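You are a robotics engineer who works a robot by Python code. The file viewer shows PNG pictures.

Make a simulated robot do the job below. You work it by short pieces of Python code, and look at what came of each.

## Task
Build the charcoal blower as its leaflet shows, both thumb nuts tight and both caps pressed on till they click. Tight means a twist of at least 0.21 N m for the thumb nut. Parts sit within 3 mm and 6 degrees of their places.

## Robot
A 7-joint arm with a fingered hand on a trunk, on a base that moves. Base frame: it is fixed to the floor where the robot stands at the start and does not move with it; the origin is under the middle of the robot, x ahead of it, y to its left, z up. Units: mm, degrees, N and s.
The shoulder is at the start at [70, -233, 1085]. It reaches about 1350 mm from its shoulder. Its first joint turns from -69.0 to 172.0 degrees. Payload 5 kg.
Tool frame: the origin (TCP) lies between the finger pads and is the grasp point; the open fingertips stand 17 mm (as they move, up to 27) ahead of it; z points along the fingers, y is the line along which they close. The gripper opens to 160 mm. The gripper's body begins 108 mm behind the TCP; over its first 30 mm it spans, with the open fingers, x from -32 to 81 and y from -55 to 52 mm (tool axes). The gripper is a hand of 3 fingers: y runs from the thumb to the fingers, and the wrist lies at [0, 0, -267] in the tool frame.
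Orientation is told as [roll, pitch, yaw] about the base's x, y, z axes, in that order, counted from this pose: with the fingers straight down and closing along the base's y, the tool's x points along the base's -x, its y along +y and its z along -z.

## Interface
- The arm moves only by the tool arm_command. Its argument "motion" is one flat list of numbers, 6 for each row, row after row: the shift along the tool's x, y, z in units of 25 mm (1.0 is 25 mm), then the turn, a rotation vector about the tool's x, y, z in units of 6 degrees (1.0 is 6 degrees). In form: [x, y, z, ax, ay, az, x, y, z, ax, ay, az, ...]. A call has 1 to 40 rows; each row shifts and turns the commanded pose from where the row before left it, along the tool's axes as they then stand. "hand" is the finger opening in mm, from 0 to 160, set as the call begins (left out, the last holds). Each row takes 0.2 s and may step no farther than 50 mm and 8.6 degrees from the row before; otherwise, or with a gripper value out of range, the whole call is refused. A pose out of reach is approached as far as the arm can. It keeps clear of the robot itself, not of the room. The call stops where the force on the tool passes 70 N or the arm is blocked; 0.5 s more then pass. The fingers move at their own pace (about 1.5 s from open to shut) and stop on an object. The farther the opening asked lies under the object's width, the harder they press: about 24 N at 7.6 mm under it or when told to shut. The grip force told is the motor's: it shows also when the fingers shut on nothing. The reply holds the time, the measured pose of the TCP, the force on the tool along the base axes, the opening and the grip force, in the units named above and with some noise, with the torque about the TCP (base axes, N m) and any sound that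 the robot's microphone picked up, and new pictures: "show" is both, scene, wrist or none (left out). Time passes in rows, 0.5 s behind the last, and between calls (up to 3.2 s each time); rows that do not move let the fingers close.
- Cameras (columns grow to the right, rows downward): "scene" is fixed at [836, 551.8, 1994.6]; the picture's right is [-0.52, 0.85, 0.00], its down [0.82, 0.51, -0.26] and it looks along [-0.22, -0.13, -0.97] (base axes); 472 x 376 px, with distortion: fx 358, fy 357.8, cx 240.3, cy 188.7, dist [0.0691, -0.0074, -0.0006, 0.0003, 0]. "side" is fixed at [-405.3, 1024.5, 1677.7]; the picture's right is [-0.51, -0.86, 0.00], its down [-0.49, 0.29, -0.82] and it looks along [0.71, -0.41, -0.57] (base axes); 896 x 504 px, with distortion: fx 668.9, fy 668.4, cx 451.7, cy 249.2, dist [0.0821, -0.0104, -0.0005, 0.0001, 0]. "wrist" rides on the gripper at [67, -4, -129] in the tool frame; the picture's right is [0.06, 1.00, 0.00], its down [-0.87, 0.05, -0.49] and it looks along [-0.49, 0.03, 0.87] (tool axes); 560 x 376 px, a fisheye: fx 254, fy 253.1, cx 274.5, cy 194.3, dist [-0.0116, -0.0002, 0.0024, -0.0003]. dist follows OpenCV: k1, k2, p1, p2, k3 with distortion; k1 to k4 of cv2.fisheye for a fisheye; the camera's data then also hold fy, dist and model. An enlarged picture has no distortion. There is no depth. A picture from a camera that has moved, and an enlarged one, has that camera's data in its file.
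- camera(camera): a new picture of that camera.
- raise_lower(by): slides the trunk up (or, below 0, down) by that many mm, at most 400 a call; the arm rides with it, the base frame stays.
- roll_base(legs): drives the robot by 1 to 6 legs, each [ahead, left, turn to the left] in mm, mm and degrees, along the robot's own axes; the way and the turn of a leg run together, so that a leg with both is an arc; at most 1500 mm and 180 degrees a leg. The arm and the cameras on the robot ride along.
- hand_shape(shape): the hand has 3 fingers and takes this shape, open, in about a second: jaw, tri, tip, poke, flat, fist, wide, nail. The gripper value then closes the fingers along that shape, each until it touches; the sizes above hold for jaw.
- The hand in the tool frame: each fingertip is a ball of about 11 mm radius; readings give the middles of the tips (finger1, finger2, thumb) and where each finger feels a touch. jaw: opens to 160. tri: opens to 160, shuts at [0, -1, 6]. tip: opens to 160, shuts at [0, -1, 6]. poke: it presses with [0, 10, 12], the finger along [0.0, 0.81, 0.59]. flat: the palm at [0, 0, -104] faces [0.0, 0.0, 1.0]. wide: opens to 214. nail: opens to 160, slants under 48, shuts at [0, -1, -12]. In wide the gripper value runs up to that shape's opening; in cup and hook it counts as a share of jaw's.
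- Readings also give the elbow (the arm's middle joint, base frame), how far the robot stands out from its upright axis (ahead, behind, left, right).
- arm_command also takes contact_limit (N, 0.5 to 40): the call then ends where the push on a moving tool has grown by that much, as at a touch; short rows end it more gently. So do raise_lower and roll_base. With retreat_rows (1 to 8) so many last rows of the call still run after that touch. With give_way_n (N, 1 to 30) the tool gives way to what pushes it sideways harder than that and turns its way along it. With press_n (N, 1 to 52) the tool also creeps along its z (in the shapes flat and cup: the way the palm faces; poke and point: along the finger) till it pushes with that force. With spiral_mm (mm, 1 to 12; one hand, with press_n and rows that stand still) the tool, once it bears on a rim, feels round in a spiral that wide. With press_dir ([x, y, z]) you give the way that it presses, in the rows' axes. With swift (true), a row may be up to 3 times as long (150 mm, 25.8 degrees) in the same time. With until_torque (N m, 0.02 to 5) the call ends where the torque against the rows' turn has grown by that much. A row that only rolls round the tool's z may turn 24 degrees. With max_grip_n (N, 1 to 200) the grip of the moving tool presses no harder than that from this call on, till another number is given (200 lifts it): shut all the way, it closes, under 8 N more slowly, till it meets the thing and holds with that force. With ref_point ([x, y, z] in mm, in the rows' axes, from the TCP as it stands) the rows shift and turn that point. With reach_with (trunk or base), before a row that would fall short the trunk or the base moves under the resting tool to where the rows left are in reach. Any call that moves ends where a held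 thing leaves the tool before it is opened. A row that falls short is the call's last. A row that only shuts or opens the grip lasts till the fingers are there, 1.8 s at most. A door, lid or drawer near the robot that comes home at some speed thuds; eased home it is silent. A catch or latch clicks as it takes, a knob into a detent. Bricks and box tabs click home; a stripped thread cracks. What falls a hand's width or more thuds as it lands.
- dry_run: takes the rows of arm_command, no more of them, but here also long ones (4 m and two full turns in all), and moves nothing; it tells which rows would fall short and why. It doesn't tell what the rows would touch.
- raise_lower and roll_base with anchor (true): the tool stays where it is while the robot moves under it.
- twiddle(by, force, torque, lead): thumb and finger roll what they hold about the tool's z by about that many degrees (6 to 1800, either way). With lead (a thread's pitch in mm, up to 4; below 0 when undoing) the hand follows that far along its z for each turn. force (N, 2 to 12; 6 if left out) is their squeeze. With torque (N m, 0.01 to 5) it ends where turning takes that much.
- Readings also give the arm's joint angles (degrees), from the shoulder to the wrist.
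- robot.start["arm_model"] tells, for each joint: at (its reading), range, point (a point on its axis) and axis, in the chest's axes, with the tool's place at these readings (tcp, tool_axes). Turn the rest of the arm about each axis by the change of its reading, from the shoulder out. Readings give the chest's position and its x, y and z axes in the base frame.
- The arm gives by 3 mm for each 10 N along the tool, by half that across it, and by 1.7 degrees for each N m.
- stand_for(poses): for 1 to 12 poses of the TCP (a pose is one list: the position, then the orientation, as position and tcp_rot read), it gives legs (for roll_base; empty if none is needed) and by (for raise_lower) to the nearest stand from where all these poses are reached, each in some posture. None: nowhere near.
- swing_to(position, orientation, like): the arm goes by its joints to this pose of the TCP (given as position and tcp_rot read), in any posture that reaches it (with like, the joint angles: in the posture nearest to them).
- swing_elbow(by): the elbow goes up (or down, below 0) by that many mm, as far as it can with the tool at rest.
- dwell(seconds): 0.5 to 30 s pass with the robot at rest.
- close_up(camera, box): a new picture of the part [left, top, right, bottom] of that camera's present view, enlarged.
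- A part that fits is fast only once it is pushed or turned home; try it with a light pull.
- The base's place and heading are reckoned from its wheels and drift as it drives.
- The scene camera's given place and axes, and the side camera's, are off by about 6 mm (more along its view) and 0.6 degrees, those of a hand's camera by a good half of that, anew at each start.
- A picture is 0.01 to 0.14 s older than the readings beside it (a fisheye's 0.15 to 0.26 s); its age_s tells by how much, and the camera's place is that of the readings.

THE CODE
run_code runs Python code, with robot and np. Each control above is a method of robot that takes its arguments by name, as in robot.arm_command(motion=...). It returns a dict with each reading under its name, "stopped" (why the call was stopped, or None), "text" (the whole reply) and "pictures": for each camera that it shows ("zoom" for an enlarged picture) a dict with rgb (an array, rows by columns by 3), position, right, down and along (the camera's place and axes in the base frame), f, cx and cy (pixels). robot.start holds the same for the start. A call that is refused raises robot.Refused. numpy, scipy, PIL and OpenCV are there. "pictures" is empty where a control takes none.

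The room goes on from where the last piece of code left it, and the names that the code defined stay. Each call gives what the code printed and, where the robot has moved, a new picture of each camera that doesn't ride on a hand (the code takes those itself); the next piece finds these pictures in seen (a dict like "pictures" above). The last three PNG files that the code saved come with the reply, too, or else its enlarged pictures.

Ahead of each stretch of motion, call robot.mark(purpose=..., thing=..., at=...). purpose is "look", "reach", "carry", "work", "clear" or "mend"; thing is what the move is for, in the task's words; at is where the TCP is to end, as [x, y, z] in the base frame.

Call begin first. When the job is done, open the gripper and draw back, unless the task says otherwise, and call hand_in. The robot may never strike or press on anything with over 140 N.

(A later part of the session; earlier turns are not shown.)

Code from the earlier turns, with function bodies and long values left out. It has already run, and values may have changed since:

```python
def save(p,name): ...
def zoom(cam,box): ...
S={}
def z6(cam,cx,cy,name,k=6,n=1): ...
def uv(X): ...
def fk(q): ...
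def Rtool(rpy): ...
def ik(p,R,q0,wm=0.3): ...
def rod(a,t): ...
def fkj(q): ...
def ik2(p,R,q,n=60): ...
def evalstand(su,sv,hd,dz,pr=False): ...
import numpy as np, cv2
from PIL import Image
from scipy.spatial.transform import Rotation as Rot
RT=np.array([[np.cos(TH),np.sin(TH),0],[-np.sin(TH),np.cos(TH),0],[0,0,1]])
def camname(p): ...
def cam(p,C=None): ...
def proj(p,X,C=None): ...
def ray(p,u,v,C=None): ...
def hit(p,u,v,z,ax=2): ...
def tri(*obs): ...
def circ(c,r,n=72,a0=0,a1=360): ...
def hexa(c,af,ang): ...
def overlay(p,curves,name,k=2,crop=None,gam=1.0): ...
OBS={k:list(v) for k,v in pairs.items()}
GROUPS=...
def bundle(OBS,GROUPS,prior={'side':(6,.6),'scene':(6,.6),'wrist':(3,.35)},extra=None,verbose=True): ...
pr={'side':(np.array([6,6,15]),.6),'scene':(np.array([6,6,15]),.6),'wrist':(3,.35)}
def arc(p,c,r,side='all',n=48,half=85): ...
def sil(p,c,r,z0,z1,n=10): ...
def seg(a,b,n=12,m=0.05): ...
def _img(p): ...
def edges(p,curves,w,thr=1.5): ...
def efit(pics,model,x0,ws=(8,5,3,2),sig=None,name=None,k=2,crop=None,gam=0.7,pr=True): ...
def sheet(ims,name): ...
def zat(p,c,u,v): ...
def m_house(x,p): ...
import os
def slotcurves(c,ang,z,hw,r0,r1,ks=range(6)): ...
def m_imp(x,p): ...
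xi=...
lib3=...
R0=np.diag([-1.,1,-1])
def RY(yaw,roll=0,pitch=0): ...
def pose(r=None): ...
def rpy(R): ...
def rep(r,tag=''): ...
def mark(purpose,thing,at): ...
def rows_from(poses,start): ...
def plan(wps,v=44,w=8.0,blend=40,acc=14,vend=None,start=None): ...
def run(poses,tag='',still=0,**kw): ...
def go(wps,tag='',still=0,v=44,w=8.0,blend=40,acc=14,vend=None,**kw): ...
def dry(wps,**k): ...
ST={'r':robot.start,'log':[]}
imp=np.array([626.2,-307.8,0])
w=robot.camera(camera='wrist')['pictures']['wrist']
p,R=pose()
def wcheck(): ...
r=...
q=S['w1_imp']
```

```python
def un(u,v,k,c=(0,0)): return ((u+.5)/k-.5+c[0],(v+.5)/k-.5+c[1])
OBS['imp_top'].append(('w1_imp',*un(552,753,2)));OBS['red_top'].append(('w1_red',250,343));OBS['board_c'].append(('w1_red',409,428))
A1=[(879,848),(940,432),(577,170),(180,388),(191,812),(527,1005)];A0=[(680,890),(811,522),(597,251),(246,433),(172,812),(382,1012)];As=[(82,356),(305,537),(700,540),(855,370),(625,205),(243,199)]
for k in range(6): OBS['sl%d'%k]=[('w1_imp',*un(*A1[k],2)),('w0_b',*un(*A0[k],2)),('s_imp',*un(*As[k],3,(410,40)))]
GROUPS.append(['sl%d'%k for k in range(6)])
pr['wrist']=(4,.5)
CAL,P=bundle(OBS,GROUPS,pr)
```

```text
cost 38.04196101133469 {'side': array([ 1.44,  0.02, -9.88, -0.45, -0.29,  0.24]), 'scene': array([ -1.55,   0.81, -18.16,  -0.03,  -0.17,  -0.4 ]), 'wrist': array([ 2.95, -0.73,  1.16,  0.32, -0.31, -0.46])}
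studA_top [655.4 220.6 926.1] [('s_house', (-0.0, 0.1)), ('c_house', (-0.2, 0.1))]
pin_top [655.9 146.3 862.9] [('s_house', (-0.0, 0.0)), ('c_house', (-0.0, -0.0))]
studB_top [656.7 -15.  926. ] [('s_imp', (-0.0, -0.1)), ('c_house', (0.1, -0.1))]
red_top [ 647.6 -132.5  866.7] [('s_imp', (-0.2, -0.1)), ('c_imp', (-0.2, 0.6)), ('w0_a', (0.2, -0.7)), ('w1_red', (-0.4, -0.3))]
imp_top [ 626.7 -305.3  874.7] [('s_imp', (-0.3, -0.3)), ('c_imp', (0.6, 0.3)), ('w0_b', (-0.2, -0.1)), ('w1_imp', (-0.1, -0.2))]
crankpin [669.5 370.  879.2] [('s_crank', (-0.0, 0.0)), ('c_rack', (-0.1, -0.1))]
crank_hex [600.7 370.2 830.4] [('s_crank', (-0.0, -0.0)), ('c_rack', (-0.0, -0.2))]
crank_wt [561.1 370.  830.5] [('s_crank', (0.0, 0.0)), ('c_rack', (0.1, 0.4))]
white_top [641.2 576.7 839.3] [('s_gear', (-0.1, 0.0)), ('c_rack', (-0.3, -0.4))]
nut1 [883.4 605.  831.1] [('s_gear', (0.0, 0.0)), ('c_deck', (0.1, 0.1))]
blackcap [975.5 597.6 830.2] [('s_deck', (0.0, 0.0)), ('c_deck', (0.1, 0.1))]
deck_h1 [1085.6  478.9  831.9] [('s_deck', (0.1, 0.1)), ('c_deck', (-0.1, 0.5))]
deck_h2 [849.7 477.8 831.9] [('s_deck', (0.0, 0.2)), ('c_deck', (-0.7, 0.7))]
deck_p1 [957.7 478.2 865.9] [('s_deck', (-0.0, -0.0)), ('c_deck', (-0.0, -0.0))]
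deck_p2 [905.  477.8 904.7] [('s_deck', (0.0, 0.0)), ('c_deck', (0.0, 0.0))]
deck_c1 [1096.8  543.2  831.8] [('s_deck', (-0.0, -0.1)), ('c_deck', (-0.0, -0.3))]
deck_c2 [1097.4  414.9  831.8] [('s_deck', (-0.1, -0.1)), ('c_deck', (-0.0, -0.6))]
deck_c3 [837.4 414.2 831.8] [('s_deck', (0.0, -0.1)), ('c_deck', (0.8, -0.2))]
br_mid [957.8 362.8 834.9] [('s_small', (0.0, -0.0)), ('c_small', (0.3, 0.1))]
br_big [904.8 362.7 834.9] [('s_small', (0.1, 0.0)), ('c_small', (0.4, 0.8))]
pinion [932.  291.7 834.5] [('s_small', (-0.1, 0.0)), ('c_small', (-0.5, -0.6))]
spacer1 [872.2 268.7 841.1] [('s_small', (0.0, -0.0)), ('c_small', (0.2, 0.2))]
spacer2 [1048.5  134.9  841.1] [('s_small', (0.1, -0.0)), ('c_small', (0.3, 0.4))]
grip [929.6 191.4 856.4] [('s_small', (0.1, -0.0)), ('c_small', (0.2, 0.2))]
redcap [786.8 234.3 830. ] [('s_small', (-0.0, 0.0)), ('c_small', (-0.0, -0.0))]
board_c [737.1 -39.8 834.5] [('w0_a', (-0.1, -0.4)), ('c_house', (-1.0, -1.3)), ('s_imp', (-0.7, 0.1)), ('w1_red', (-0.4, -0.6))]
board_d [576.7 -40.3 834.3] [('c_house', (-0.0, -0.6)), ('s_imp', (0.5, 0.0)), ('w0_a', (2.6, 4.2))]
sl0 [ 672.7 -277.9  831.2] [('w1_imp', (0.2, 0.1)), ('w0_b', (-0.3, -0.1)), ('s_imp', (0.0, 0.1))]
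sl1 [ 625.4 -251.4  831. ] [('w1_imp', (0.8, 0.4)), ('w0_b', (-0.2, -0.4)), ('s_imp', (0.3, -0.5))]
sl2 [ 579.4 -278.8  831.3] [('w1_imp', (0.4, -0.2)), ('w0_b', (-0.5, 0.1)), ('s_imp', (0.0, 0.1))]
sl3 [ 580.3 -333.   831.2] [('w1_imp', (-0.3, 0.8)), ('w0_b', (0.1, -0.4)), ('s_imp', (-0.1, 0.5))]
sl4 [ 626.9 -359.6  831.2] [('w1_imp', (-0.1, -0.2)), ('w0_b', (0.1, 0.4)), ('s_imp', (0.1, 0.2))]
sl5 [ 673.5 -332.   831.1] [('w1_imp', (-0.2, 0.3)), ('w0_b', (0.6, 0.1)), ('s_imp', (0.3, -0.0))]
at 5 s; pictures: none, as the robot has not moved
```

```python
mark('reach','impeller',imp+[0,0,935])
r=rep(robot.raise_lower(by=330,anchor=True));print(r['joint angles'])
if not r['stopped']:
    r=rep(robot.roll_base(legs=[[22,406,28.7]],anchor=True));print(r['text'])
wcheck();
```

```text
t 10.2 p [ 625.8 -306.3  935.6] rpy [ -0.2   0.1 -30. ] F [ 0.7  0.2 -0.1] T [-0.   -0.01  0.01] w 69.5 g 0.1 stop None []
[104.7, 15.0, -125.9, 105.7, -56.0, 5.3, 92.0]
 t 18.8 p [ 617.7 -316.   934.6] rpy [  0.    0.2 -30.5] F [-0.6 -0.1  0. ] T [ 0.    0.   -0.02] w 69.8 g 0.1 stop None []
t: 18.8
position: [693.6, -16.9, 934.6]
tcp_rot: [0.0, 0.2, -4.8]
contact_force: [-0.5, -0.4, 0.0]
torque: [0.0, 0.0, -0.02]
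grip_width: 69.8
grasp_force: 0.1
shape: tri
fingertips: [[15.4, 44.8, 6.2], [-14.4, 44.5, 5.6], [-0.8, -46.9, 4.6]]
joint angles: [128.5, 94.0, -140.1, 107.2, -79.7, -6.2, 46.9]
elbow: [364.2, -274.4, 1382.6]
trunk travel left (down, up): [-805.0, 135.0]
robot x, y, heading: [-74.7, 387.4, 28.2]
stands out: [558.0, 280.0, 280.0, 881.0]
chest position: [-69.8, 382.6, 1414.3]
chest axes: [[0.8811, 0.4728, -0.0019], [-0.4728, 0.8811, 0.0067], [0.0048, -0.005, 1.0]]
cam in tool [  66.06   -5.11 -129.87] [-29.55  -0.08  86.49] [ 627.8  -16.5 1064.7]
at 19 s; pictures: scene, side
```

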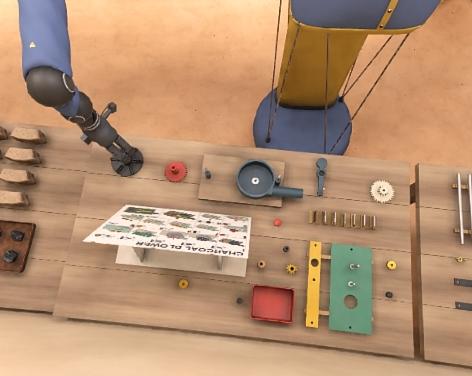

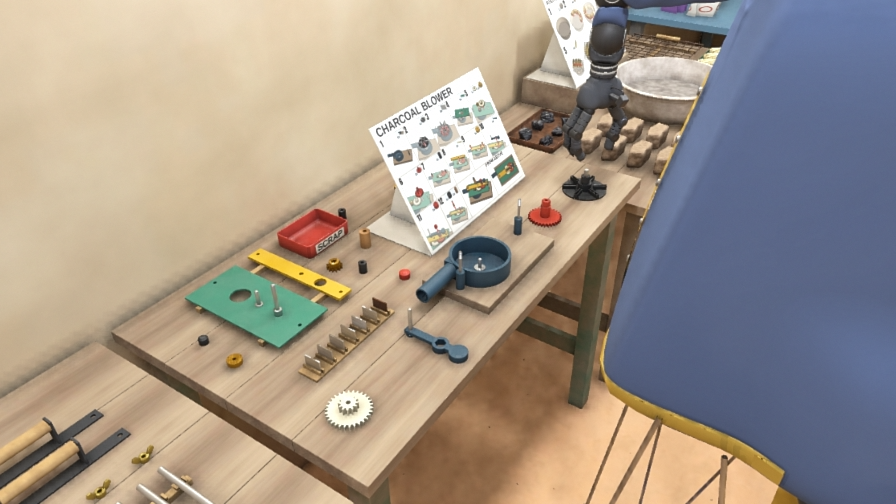

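```python
r=rep(robot.dwell(seconds=0.5));wcheck()
z6('wrist',278,132,'w2_imp',4,2);z6('wrist',437,95,'w2_red',4)
im=[cv2.resize(S[n]['rgb'],None,fx=1.6,fy=1.6,interpolation=cv2.INTER_CUBIC) for n in('w2_imp','w2_red')]
def m_imp2(x,p):
    u,v,z,ang=x
    return [arc(p,(u,v,z),55.0,'all',96)]+slotcurves((u,v),ang,z+10,4.6,24,50)
x1=efit([S['w1_imp']],m_imp2,[626.5,-305.4,821,30.5],ws=(6,4,3,2),name='o1.png',k=1.6)
x2=efit([S['w2_imp']],m_imp2,[618.5,-315.4,821,30.],ws=(12,8,6,4,3,2),name='o2.png',k=1.6)
```

```text
t 19.3 p [ 618.  -315.8  934.7] rpy [ -0.1   0.2 -30.5] F [ 0.4 -0.3 -0.6] T [0.01 0.02 0.  ] w 69.8 g 0.0 stop None ['mean force: [-0.03, 0.39, -0.2]']
cam in tool [  66.16   -5.34 -129.76] [-29.55  -0.03  86.49] [ 627.9  -16.2 1064.7]
w2_imp (560, 560, 3) 922.2 265.1 527.7
w2_red (560, 560, 3) 447.9 -174.0 560.8
fit [ 625.93 -305.48  821.37   31.48] n 172 med 0.42 inl 0.76
fit [ 619.55 -312.36  818.11   30.41] n 125 med 0.54 inl 0.82
at 19 s; pictures: scene, side, w2_red.png, o1.png, o2.png
```

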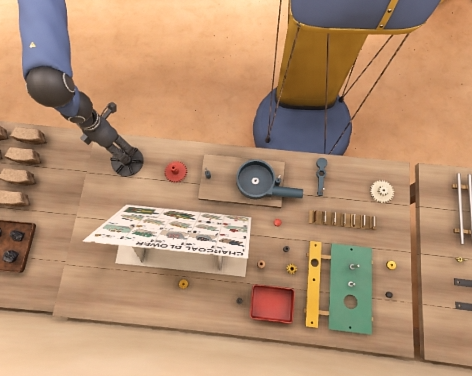

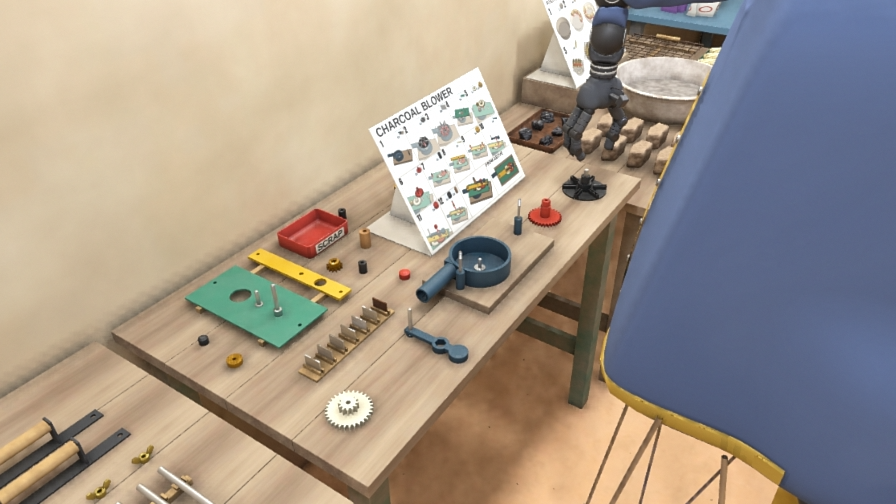

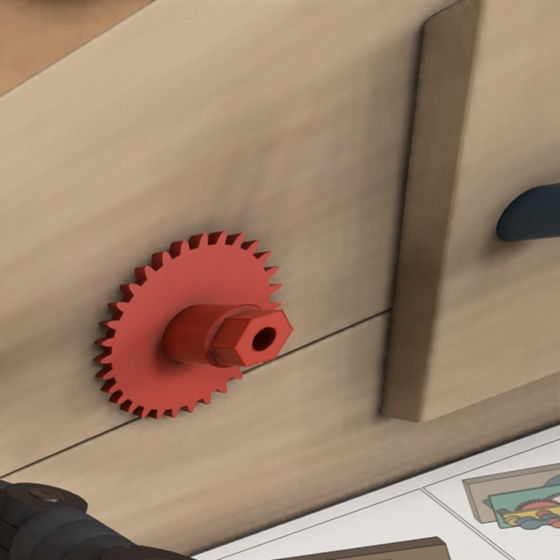

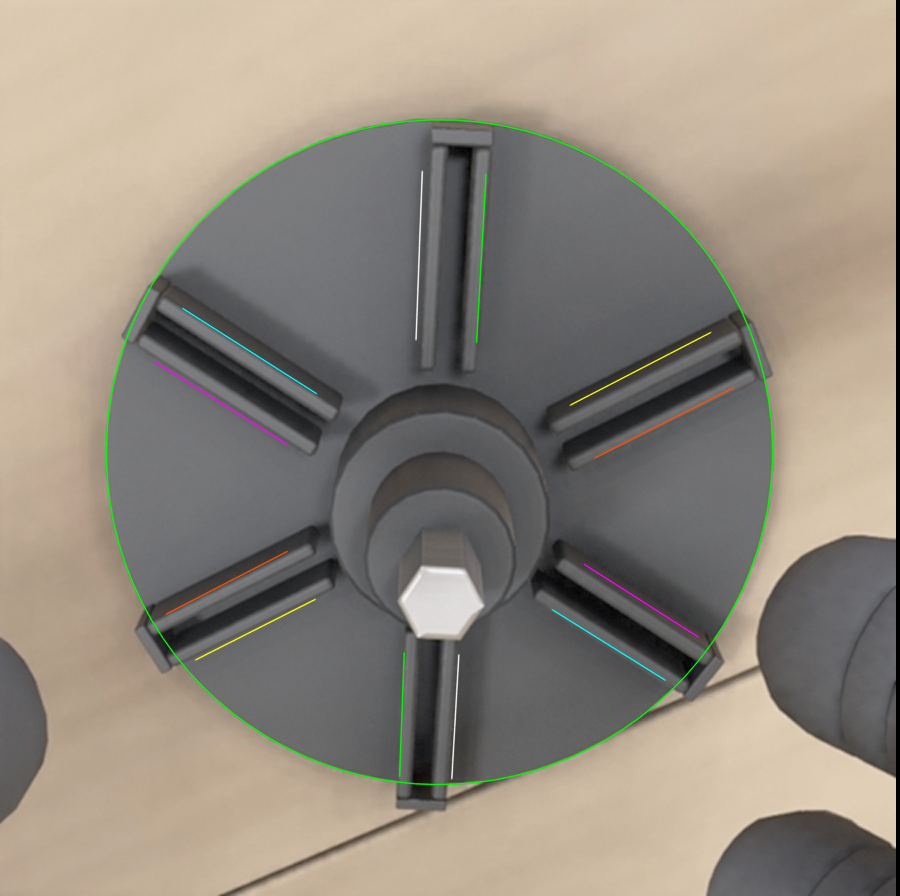

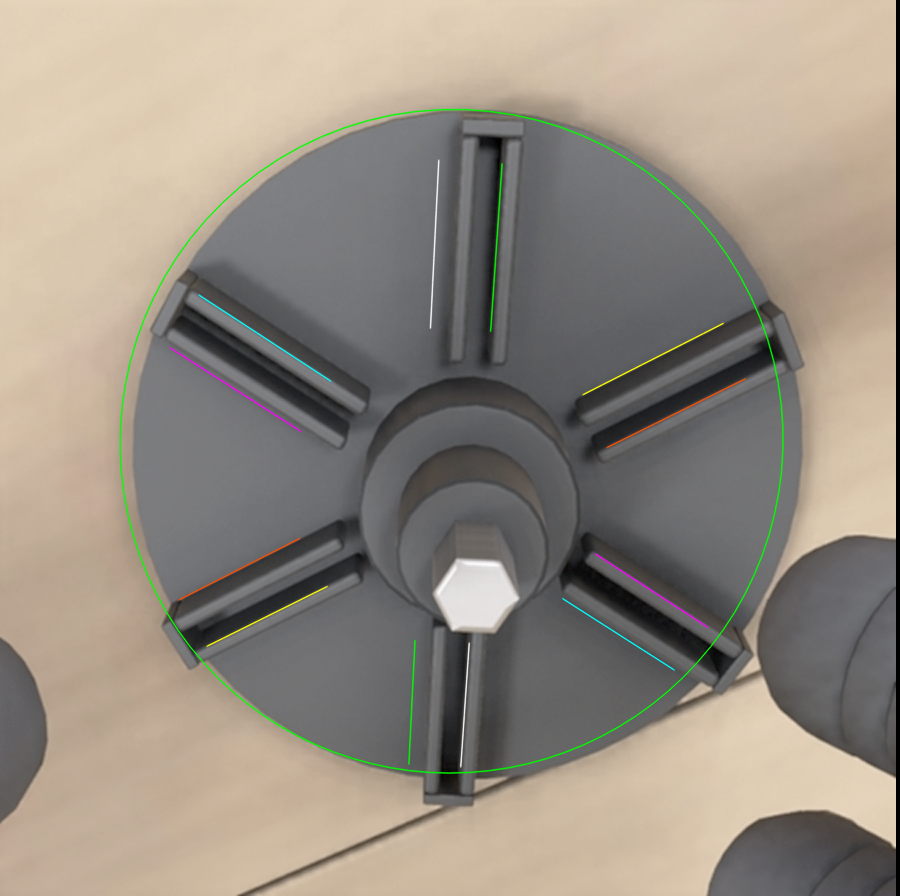

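```python
def m_imp2(x,p):
    u,v,z,ang=x
    return [arc(p,(u,v,z),55.0,'all',96)]+slotcurves((u,v),ang,z+10,4.0,24,50)
x1=efit([S['w1_imp']],m_imp2,[626.5,-305.4,821,30.5],ws=(6,4,3,2))
x2=efit([S['w2_imp']],m_imp2,[620.5,-309.8,821,30.],ws=(6,4,3,2))
def sph(p,c,r,a0=0,a1=360,n=48):
    pos,Rc=cam(p);d=c-pos;L=np.linalg.norm(d);d/=L;e1=Rc[:,0]-d*(d@Rc[:,0]);e1/=np.linalg.norm(e1);e2=np.cross(d,e1)
    a=np.radians(np.linspace(a0,a1,n))[:,None];return c-d*r*r/L+r*np.sqrt(1-r*r/L/L)*(np.cos(a)*e1+np.sin(a)*e2)
def tips(r):
    p,R=pose(r);return [p+R@np.array(t) for t in r['fingertips']]
q=z6('wrist',270,185,'w2_tips',2.2,2)
a=overlay(q,[sph(q,t,11) for t in tips(ST['r'])],None,2,(0,150,560,420),.55)
r1=ST['log'][3];q=S['s1_hand']
b=overlay(q,[sph(q,t,11) for t in tips(r1)],None,3,(270,200,640,420),.55)
Image.fromarray(a).save('o1.png');Image.fromarray(b).save('o2.png')
```

```text
fit [ 626.04 -305.48  821.57   30.72] n 183 med 0.27 inl 0.92
fit [ 620.86 -310.03  821.23   30.38] n 183 med 0.26 inl 0.88
w2_tips (560, 560, 3) 480.6 291.8 302.3
at 19 s; pictures: w2_tips.png, o1.png, o2.png
```

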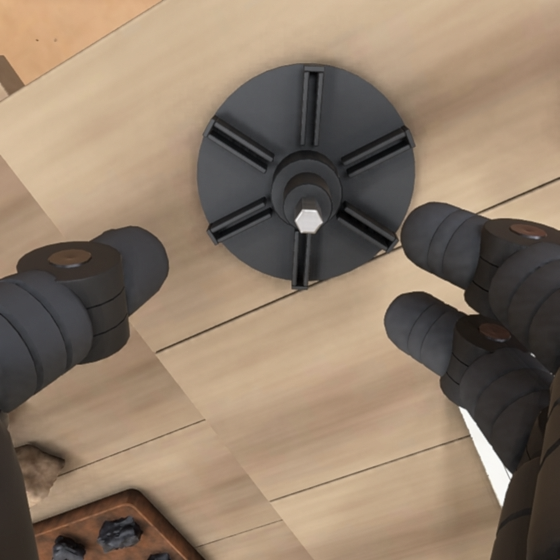

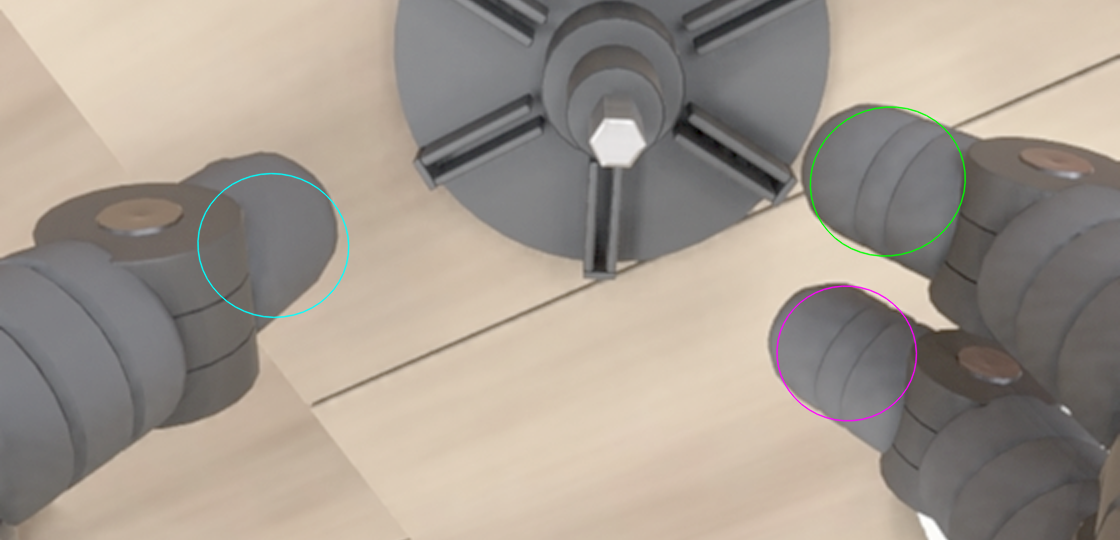

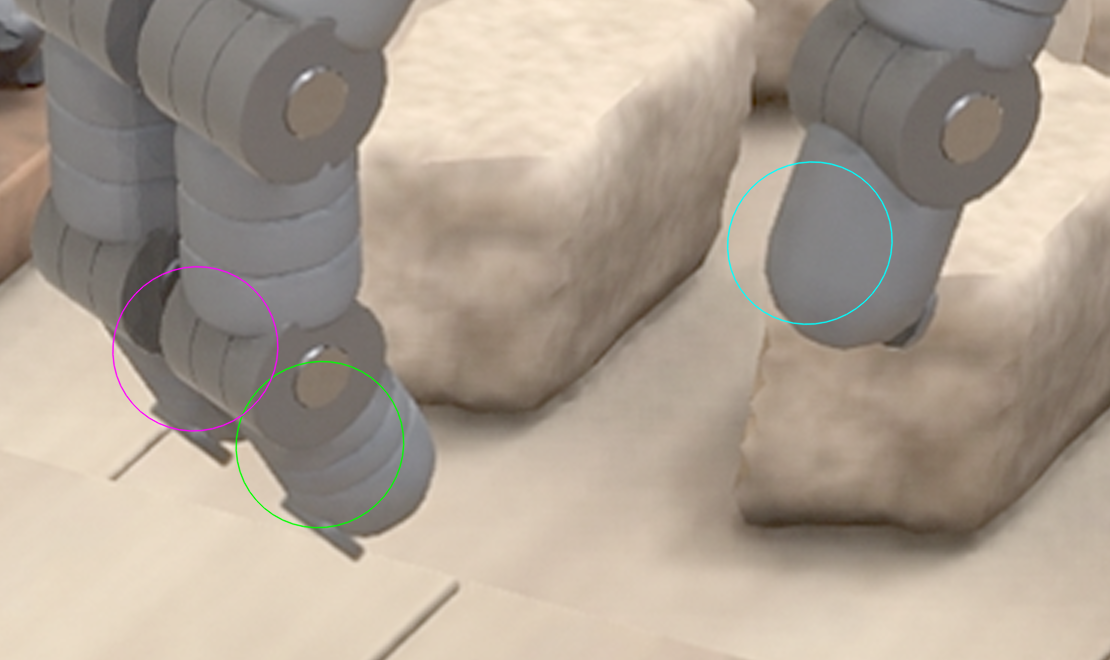

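```python
for n in S:
    if camname(S[n])=='wrist' and (n.startswith('w0') or n.startswith('w1')): S[n]['pre']=True
lib4=r'''
_Rz=Rot.from_euler('z',0.4,degrees=True).as_matrix()
RT2=_Rz@RT;OFF=np.array([626.04,-305.48,0])-_Rz@np.array([620.86,-310.03,0])
MT=np.array([67.,-4,-129]);MR=Rot.from_euler('xyz',[-29.45,0,86.43],degrees=True).as_matrix()
def cam0(p):
    if '_c0' not in p:
        R=np.array([p['right'],p['down'],p['along']],float).T;u_,s_,v_=np.linalg.svd(R);R=u_@v_
        post=camname(p)=='wrist' and not p.get('pre')
        p['_c0']=((RT2@np.array(p['position'],float)+OFF,RT2@R) if post else (RT@np.array(p['position'],float),RT@R))
    return p['_c0']
def cam(p,C=None):
    c=(C or CAL)[camname(p)];pos,R=cam0(p)
    return pos+R@c[:3],R@Rot.from_rotvec(np.radians(c[3:6])).as_matrix()
def tool(p):
    pos,R=cam0(p);Rt=R@MR.T;return pos-Rt@MT,Rt
def pose(r=None):
    r=r or ST['r']
    return RT2@np.array(r['position'],float)+OFF,RT2@Rot.from_euler('xyz',r['tcp_rot'],degrees=True).as_matrix()@R0
def mark(purpose,thing,at): robot.mark(purpose=purpose,thing=thing,at=[float(round(a,1)) for a in RT2.T@(np.array(at,float)-OFF)])
def sync(set=True):
    w=robot.camera(camera='wrist')['pictures']['wrist'];p,R=tool(w);ST['w']=w
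    print('true',p.round(1),rpy(R).round(2),'-cmd',(p-ST['cmd'][0]).round(1),'-read',(p-pose()[0]).round(1))
    ST['err']=p-pose()[0];ST['true']=(p,R)
    if set: ST['cmd']=(p,R)
    return p,R
def tips(p,r=None):
    t,R=tool(p);return [t+R@np.array(a) for a in (r or ST['r'])['fingertips']]
def fish(p,X):
    pos,R=cam(p);Y=(np.atleast_2d(np.array(X,float))-pos)@R
    rr=np.hypot(Y[:,0],Y[:,1])+1e-9;th=np.arctan2(rr,Y[:,2]);d=p['dist']
    td=th*(1+d[0]*th**2+d[1]*th**4+d[2]*th**6+d[3]*th**8)
    return np.stack([p['cx']+p['f']*td*Y[:,0]/rr,p['cy']+p['fy']*td*Y[:,1]/rr],-1)
FULL={'side':robot.start['pictures']['side'],'scene':robot.start['pictures']['scene']}
def look(cname,X,rad,name,n=2,sv=False):
    """enlarged picture round the point X, about rad mm to each side"""
    if cname=='wrist':
        p=robot.camera(camera='wrist')['pictures']['wrist'];c=fish(p,X)[0];W_,H_=560,376
    else:
        p=FULL[cname];c=proj(p,X)[0];W_,H_=((896,504) if cname=='side' else (472,376))
        cc=np.array([p['cx'],p['cy']]);x=(c-cc)/p['f'];r2=x@x;c=cc+p['f']*x*(1+p['dist'][0]*r2+p['dist'][1]*r2*r2)
    h=max(p['f']*rad/np.linalg.norm(cam(p)[0]-X),{'wrist':46,'side':42,'scene':31}[cname])
    box=[float(max(0,c[0]-h)),float(max(0,c[1]-h)),float(min(W_,c[0]+h)),float(min(H_,c[1]+h))]
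    qs=[zoom(cname,box) for i in range(n)];q=dict(qs[0]);q['rgb']=np.mean([a['rgb'] for a in qs],0).round().astype(np.uint8)
    q['r']=ST['r'];S[name]=q
    if sv: save(q,name+'.png')
    return q
def view(ps,name='v.png',k=1.5,gam=.7): sheet([overlay(p,[],None,k,None,gam) for p in ps],name)
'''
open('lib4.py','w').write(lib4);exec(lib4)
ST['cmd']=pose();sync()
x2=efit([S['w2_imp']],m_imp2,[626,-305.5,821.3,30.7],ws=(6,4,3,2))
imp=np.array([x2[0],x2[1],0]);yaw=x2[3]-60
tg_=imp+[0,0,859]-RY(yaw)@[0,1.5,0]
mark('reach','impeller',tg_)
r=go([(tg_+[0,0,25],yaw),(tg_,yaw)],hand=42,v=25,blend=15,still=1);sync(False)
a=look('wrist',imp+[0,0,850],50,'w3');b=look('side',imp+[0,0,850],60,'s3');view([a,b])
```

```text
true [ 623.4 -313.1  935.6] [ -0.12   0.1  -30.16] -cmd [ 0.2 -1.8  0.9] -read [ 0.2 -1.8  0.9]
fit [ 626.04 -305.47  821.23   30.78] n 184 med 0.26 inl 0.88
 t 21.3 p [ 625.4 -304.3  859.9] rpy [  0.1   0.  -29.4] F [ 0.  -0.1 -0.2] T [ 0.01 -0.03  0.01] w 41.2 g 0.2 stop None ["joints allow a turn about the tool's z of: [120.0, -210.0]"]
true [ 625.4 -306.8  859.5] [  0.09  -0.08 -29.4 ] -cmd [ 0.1 -0.1  0.5] -read [ 0.  -2.6 -0.4]
at 21 s; pictures: scene, side
```

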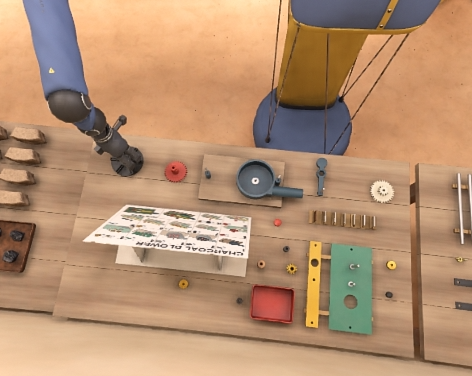

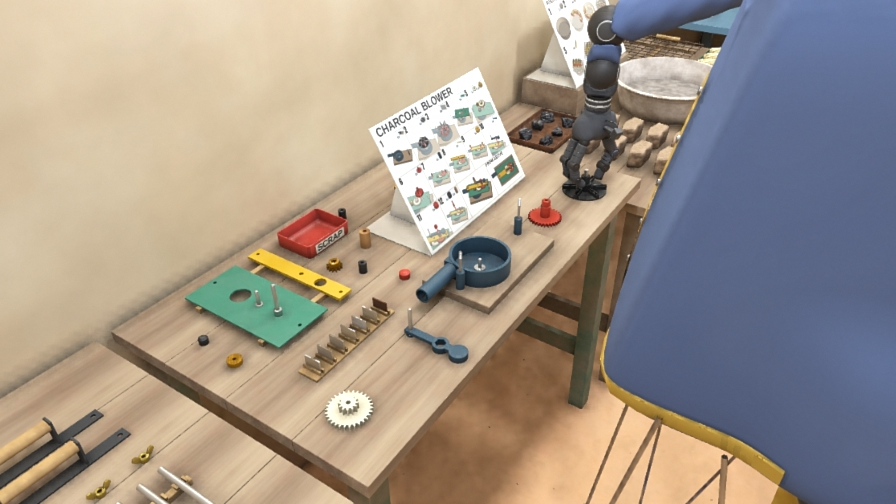

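```python
def sheet(ims,name):
    H=max(i.shape[0] for i in ims)
    im=np.concatenate([np.pad(i,((0,H-i.shape[0]),(0,4),(0,0))) for i in ims],1)
    s=min(1,1900/im.shape[1],1400/im.shape[0])
    if s<1: im=cv2.resize(im,None,fx=s,fy=s,interpolation=cv2.INTER_AREA)
    Image.fromarray(im).save(name)
T_=tips(a)
sheet([overlay(a,[sph(a,t,11) for t in T_]+m_imp2(x2,a)[:1],None,1.5,None,.55),overlay(b,[sph(b,t,11) for t in T_],None,2.2,(250,50,650,450),.55)],'v.png')
```

```text
at 21 s; pictures: v.png
```

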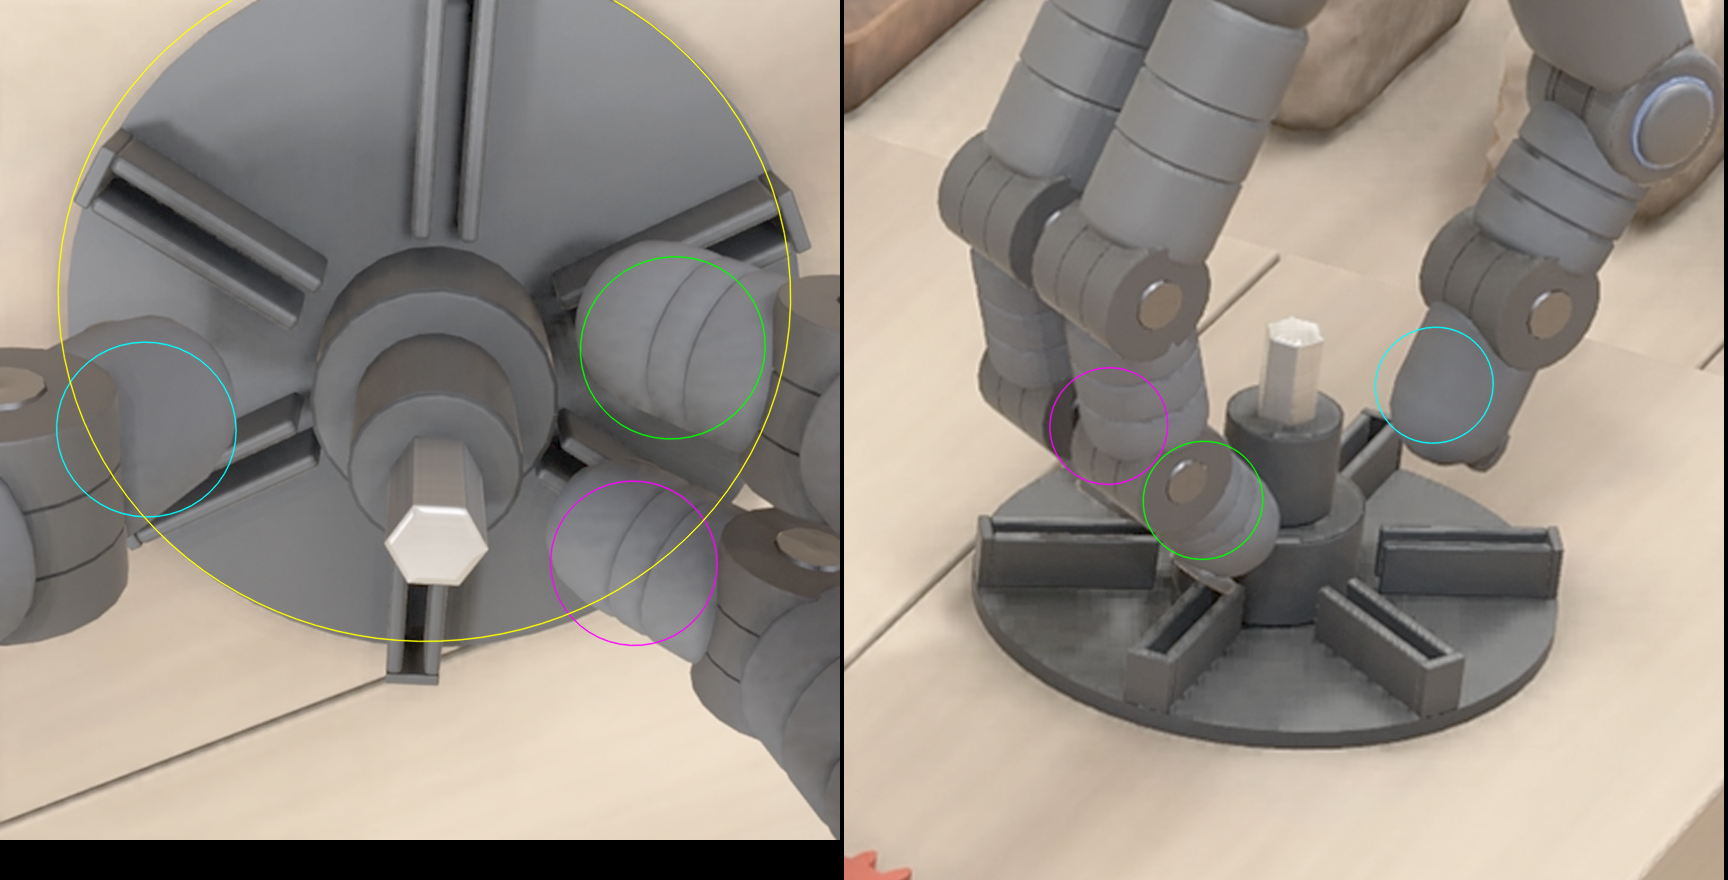

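```python
T_=tips(a)
def m_tips(x,p):
    X=x[:9].reshape(3,3)
    if camname(p)=='wrist': return [sph(p,X[0],x[9],110,285,30),sph(p,X[1],x[9],110,285,30),sph(p,X[2],x[10],-110,45,30)]
    return [sph(p,X[0],x[9],-30,100,30),sph(p,X[2],x[10],70,190,30)]
x0=np.r_[(np.array(T_)+RY(-29.4)@[1,-0.5,2.5]).ravel(),11.2,11.5]
xt=efit([a,b],m_tips,x0,ws=(8,5,3,2),sig=[3]*9+[.5,.5],name='v.png',k=1.5,crop=[None,(250,50,650,450)],gam=.55)
t,R=tool(a);print(((xt[:9].reshape(3,3)-t)@R).round(1),ST['r']['fingertips'])
x3=efit([a],m_imp2,[626.5,-304.5,821.3,30.7],ws=(8,6,4,3,2))
```

```text
fit [ 626.59 -272.38  847.19  651.4  -287.06  851.14  607.08 -335.49  851.81   10.49   11.62] n 127 med 0.4 inl 0.83
[[ 15.9  30.6  12.3]
 [-12.9  30.    8.4]
 [  1.9 -34.    7.6]] [[15.3, 31.1, 5.8], [-15.4, 31.0, 5.3], [0.1, -33.1, 5.0]]
fit [ 627.64 -304.58  822.04   30.77] n 140 med 0.49 inl 0.81
at 21 s; pictures: v.png
```

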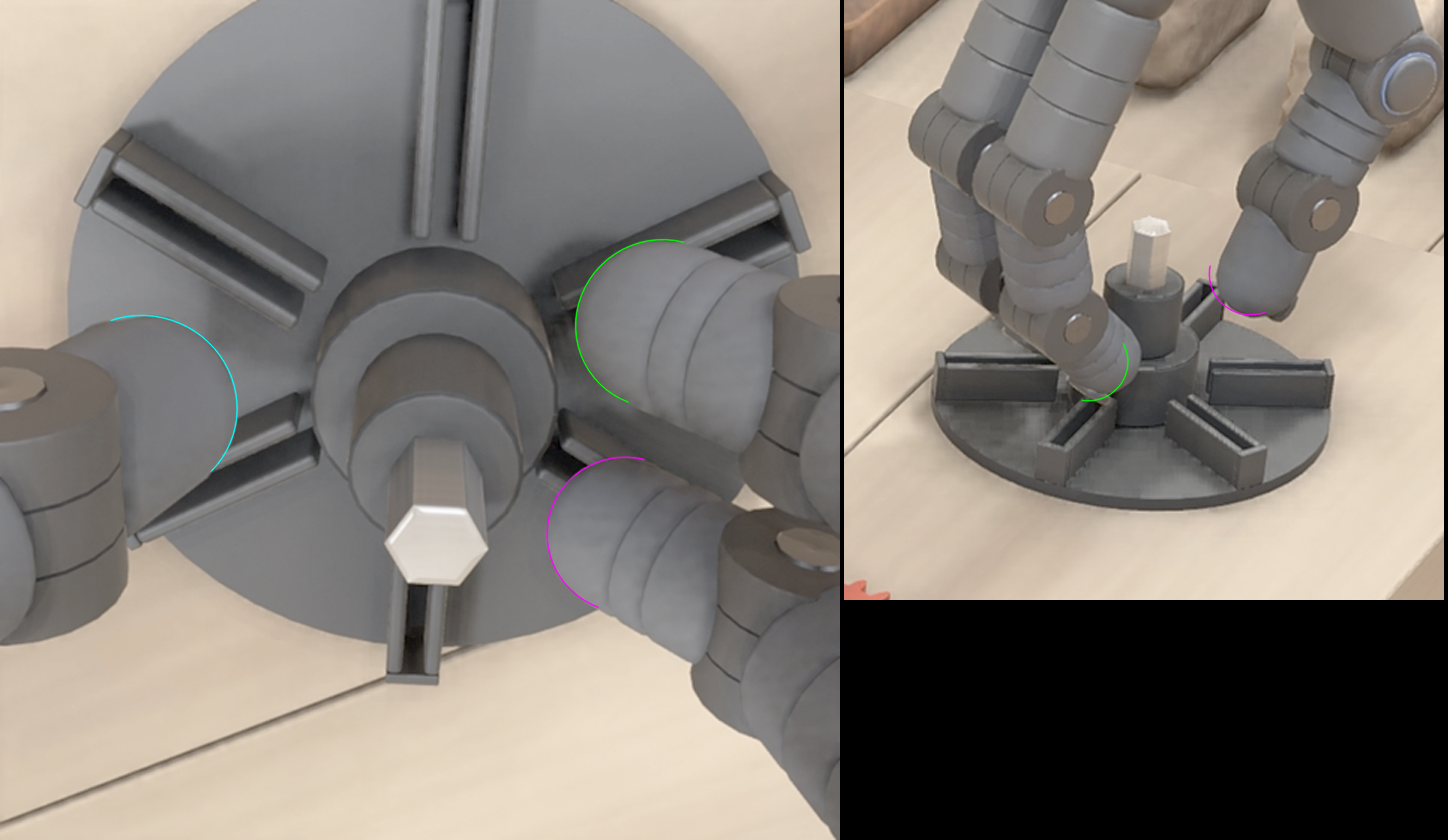

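```python
p,R=ST['cmd'];tg_=p+R@[-2.8,2.3,-1.5]
mark('reach','impeller',tg_)
r=run([((p+tg_)/2,R),(tg_,R)],still=5,hand=0,max_grip_n=15);print(r['fingertips'],r['text'][-600:]);sync(False)
a=look('wrist',imp+[0,0,840],62,'w4');b=look('side',imp+[0,0,850],60,'s4')
x4=efit([a],m_imp2,[627.5,-304.5,821.3,30.7],ws=(12,8,6,4,3,2))
sheet([overlay(a,m_imp2(x4,a),None,1.5,None,.55),overlay(b,m_imp2(x4,b)[:1],None,2.2,(250,50,650,450),.55)],'v.png')
```

```text
t 23.0 p [ 629.  -305.2  862.3] rpy [  0.1   0.  -29.4] F [0.2 0.7 0.1] T [0.03 0.02 0.  ] w 11.8 g 15.0 stop None ['mean force: [-0.02, -0.1, 0.39]', 'touch: [[8.3, 9.7, 6.7], [-9.3, 10.1, 6.2], [0.1, -7.3, 4.0]]', "joints allow a turn about the tool's z of: [120.0, -210.0]"]
[[15.5, 15.5, 6.3], [-15.0, 15.6, 5.4], [0.4, -17.5, 4.7]] 0.03, 0.0]
grip_width: 11.8
grasp_force: 15.0
shape: tri
fingertips: [[15.5, 15.5, 6.3], [-15.0, 15.6, 5.4], [0.4, -17.5, 4.7]]
touch: [[8.3, 9.7, 6.7], [-9.3, 10.1, 6.2], [0.1, -7.3, 4.0]]
joint angles: [120.0, 89.1, -144.6, 104.8, -65.8, -6.0, 46.6]
elbow: [397.4, -257.2, 1404.3]
joints allow a turn about the tool's z of: [120.0, -210.0]
trunk travel left (down, up): [-805.0, 135.0]
robot x, y, heading: [-74.7, 387.3, 28.2]
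stands out: [553.0, 280.0, 280.0, 878.0]
chest position: [-69.4, 382.7, 1414.2]
chest axes: [[0.8812, 0.4728, -0.0022], [-0.4728, 0.8812, 0.0067], [0.0051, -0.0048, 1.0]]
true [ 629.4 -307.   861.6] [  0.03  -0.05 -29.39] -cmd [ 0.5 -0.8  1.1] -read [ 0.3 -1.7 -0.7]
fit [ 628.07 -304.41  821.09   30.65] n 145 med 0.5 inl 0.83
at 23 s; pictures: scene, side, v.png
```

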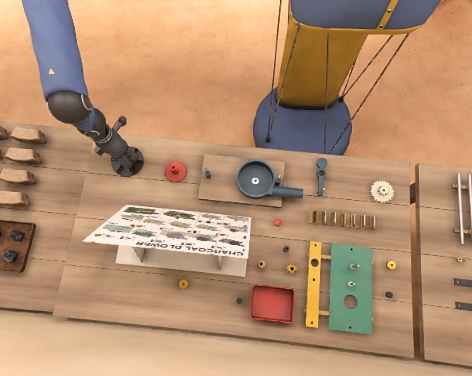

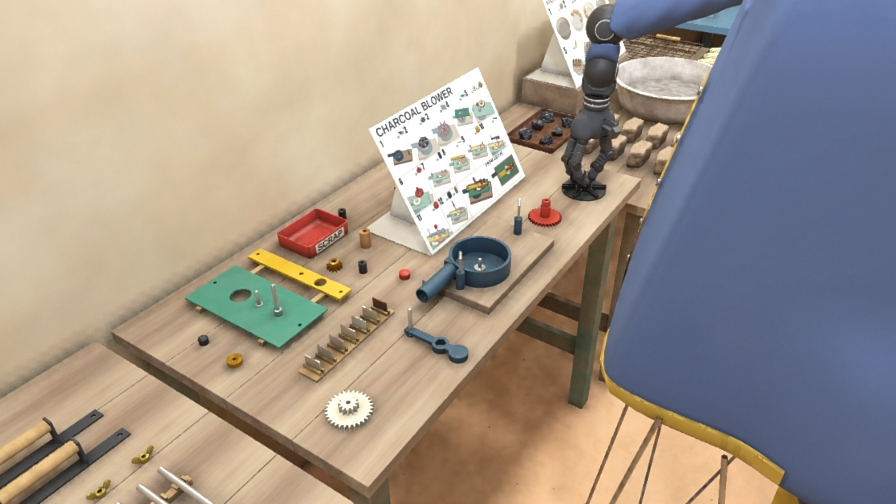

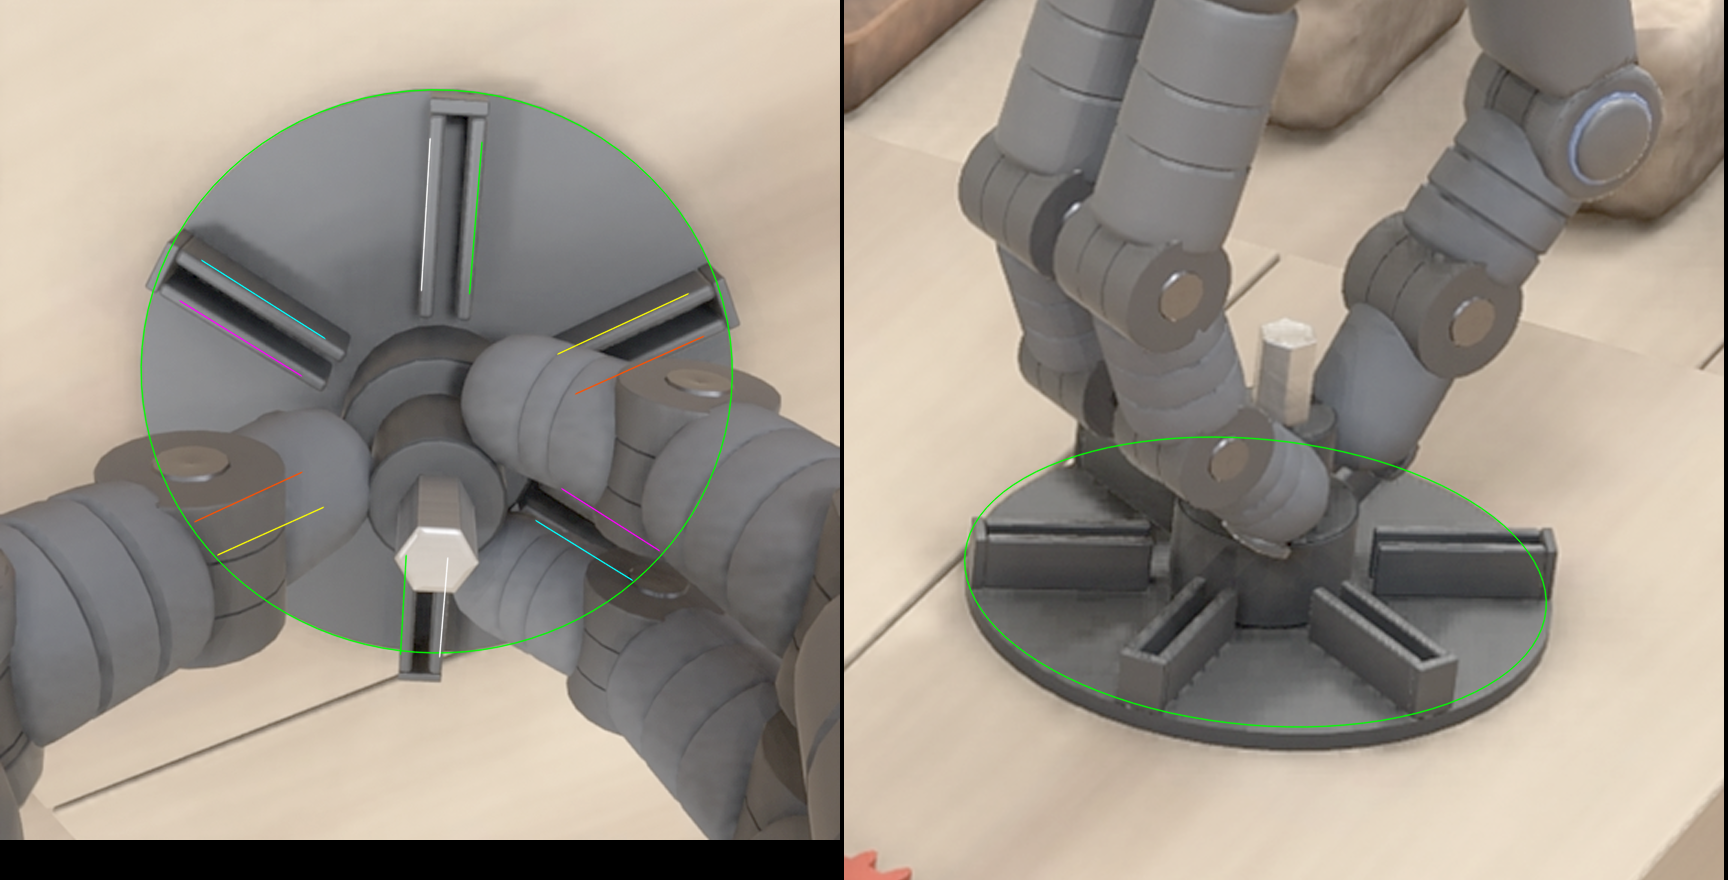

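```python
HOUSE=np.array([655.7,146.3,0])
inhand=np.array([2.4,1.6,0])
p,R=ST['cmd']
tg_=HOUSE+[0,0,940]-RY(0)@inhand
wp=[(np.r_[p[:2],1005],R),(np.r_[tg_[:2],1005],0),(tg_,0)]
dry(wp,blend=[90,55])
mark('carry','impeller',tg_)
r=go(wp,blend=[90,55],still=2);sync()
a=look('wrist',HOUSE+[0,0,885],85,'w5');b=look('side',HOUSE+[0,0,890],70,'s5');view([a,b],k=1.3)
```

```text
18 every row is in reach
fingertips at the last pose, as now bent (base frame): [[510.0, 419.0, 935.0], [537.0, 433.0, 935.0], [537.0, 396.0, 937.0]]
 t 34.4 p [658.2 145.4 942. ] rpy [-0.1 -0.1 -0.1] F [-0.5  0.1 -1.1] T [-0.02 -0.01  0.05] w 11.6 g 15.2 stop None ['mean force: [-0.2, -0.08, -0.58]', 'touch: [[9.1, 11.5, 6.4], [-9.6, 9.6, 6.7], [0.0, -7.4, 4.3]]', "joints allow a turn about the tool's z of: [90.0, -250.0]"]
true [658.9 143.3 941.9] [-0.16 -0.14 -0.02] -cmd [ 0.8 -1.4  1.9] -read [ 0.7 -2.1 -0.1]
at 34 s; pictures: scene, side, v.png
```

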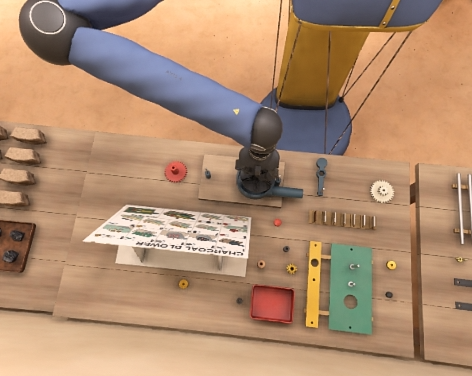

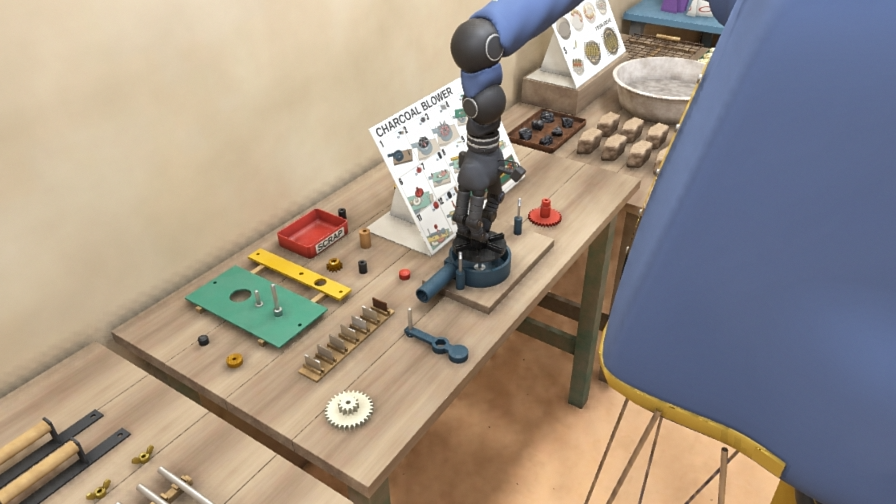

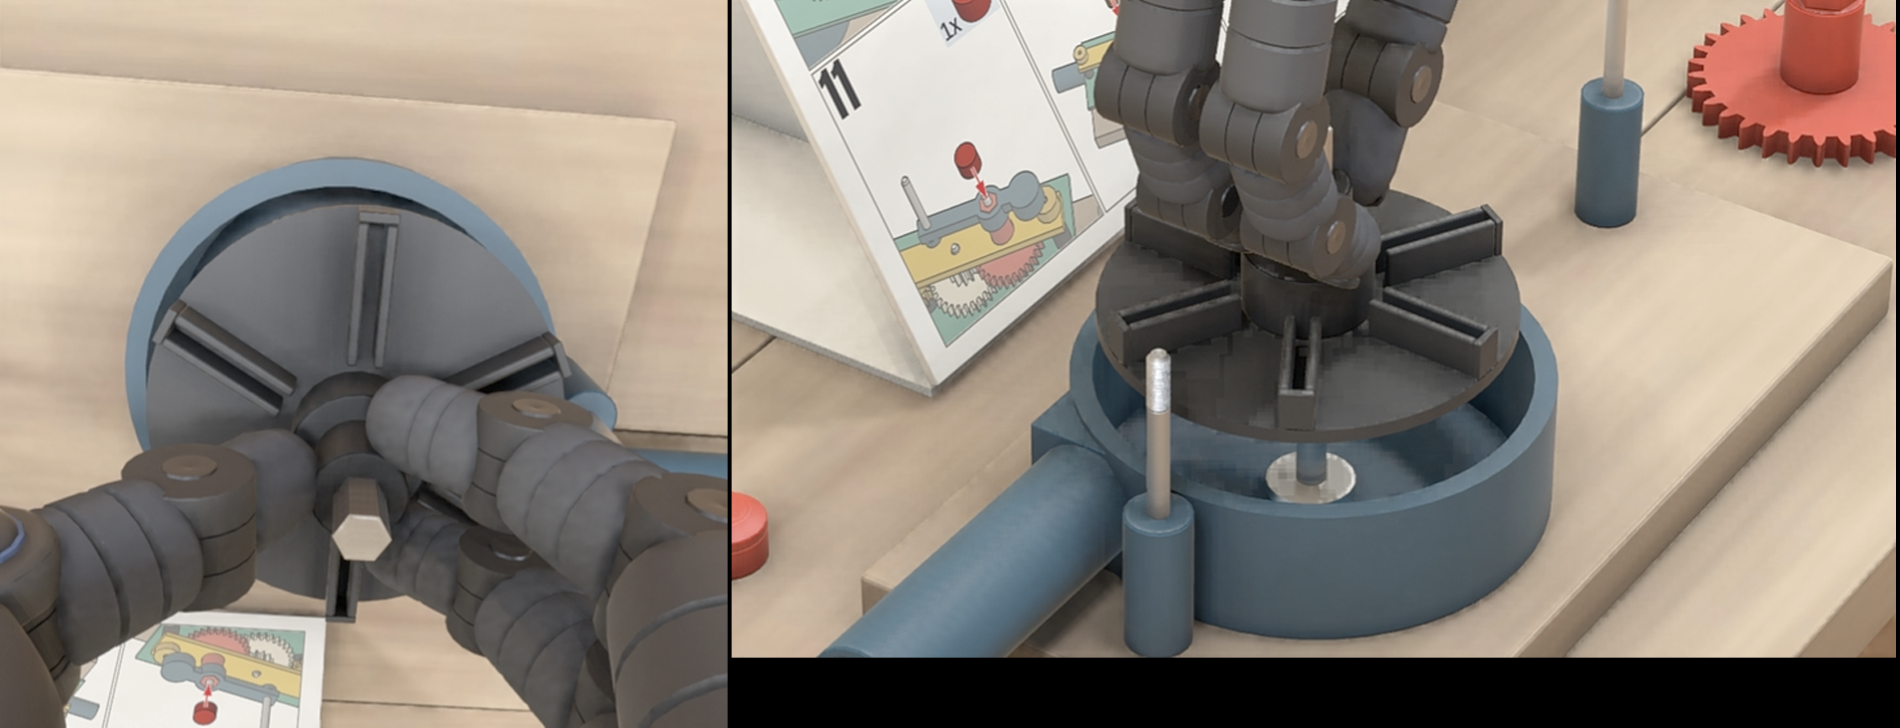

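```python
save(ST['w'],'w.png')
a1=look('wrist',np.array([620,-25,860]),75,'w5b');a2=look('wrist',np.array([600,350,835]),70,'w5c');a3=look('wrist',np.array([577,230,835]),40,'w5d')
sheet([overlay(q,[[P[k]] for k in('board_d','board_c','studB_top','crank_hex','crank_wt','red_top')],None,1.1,None,.7) for q in(a1,a2,a3)],'v.png')
```

```text
at 34 s; pictures: w.png, v.png
```

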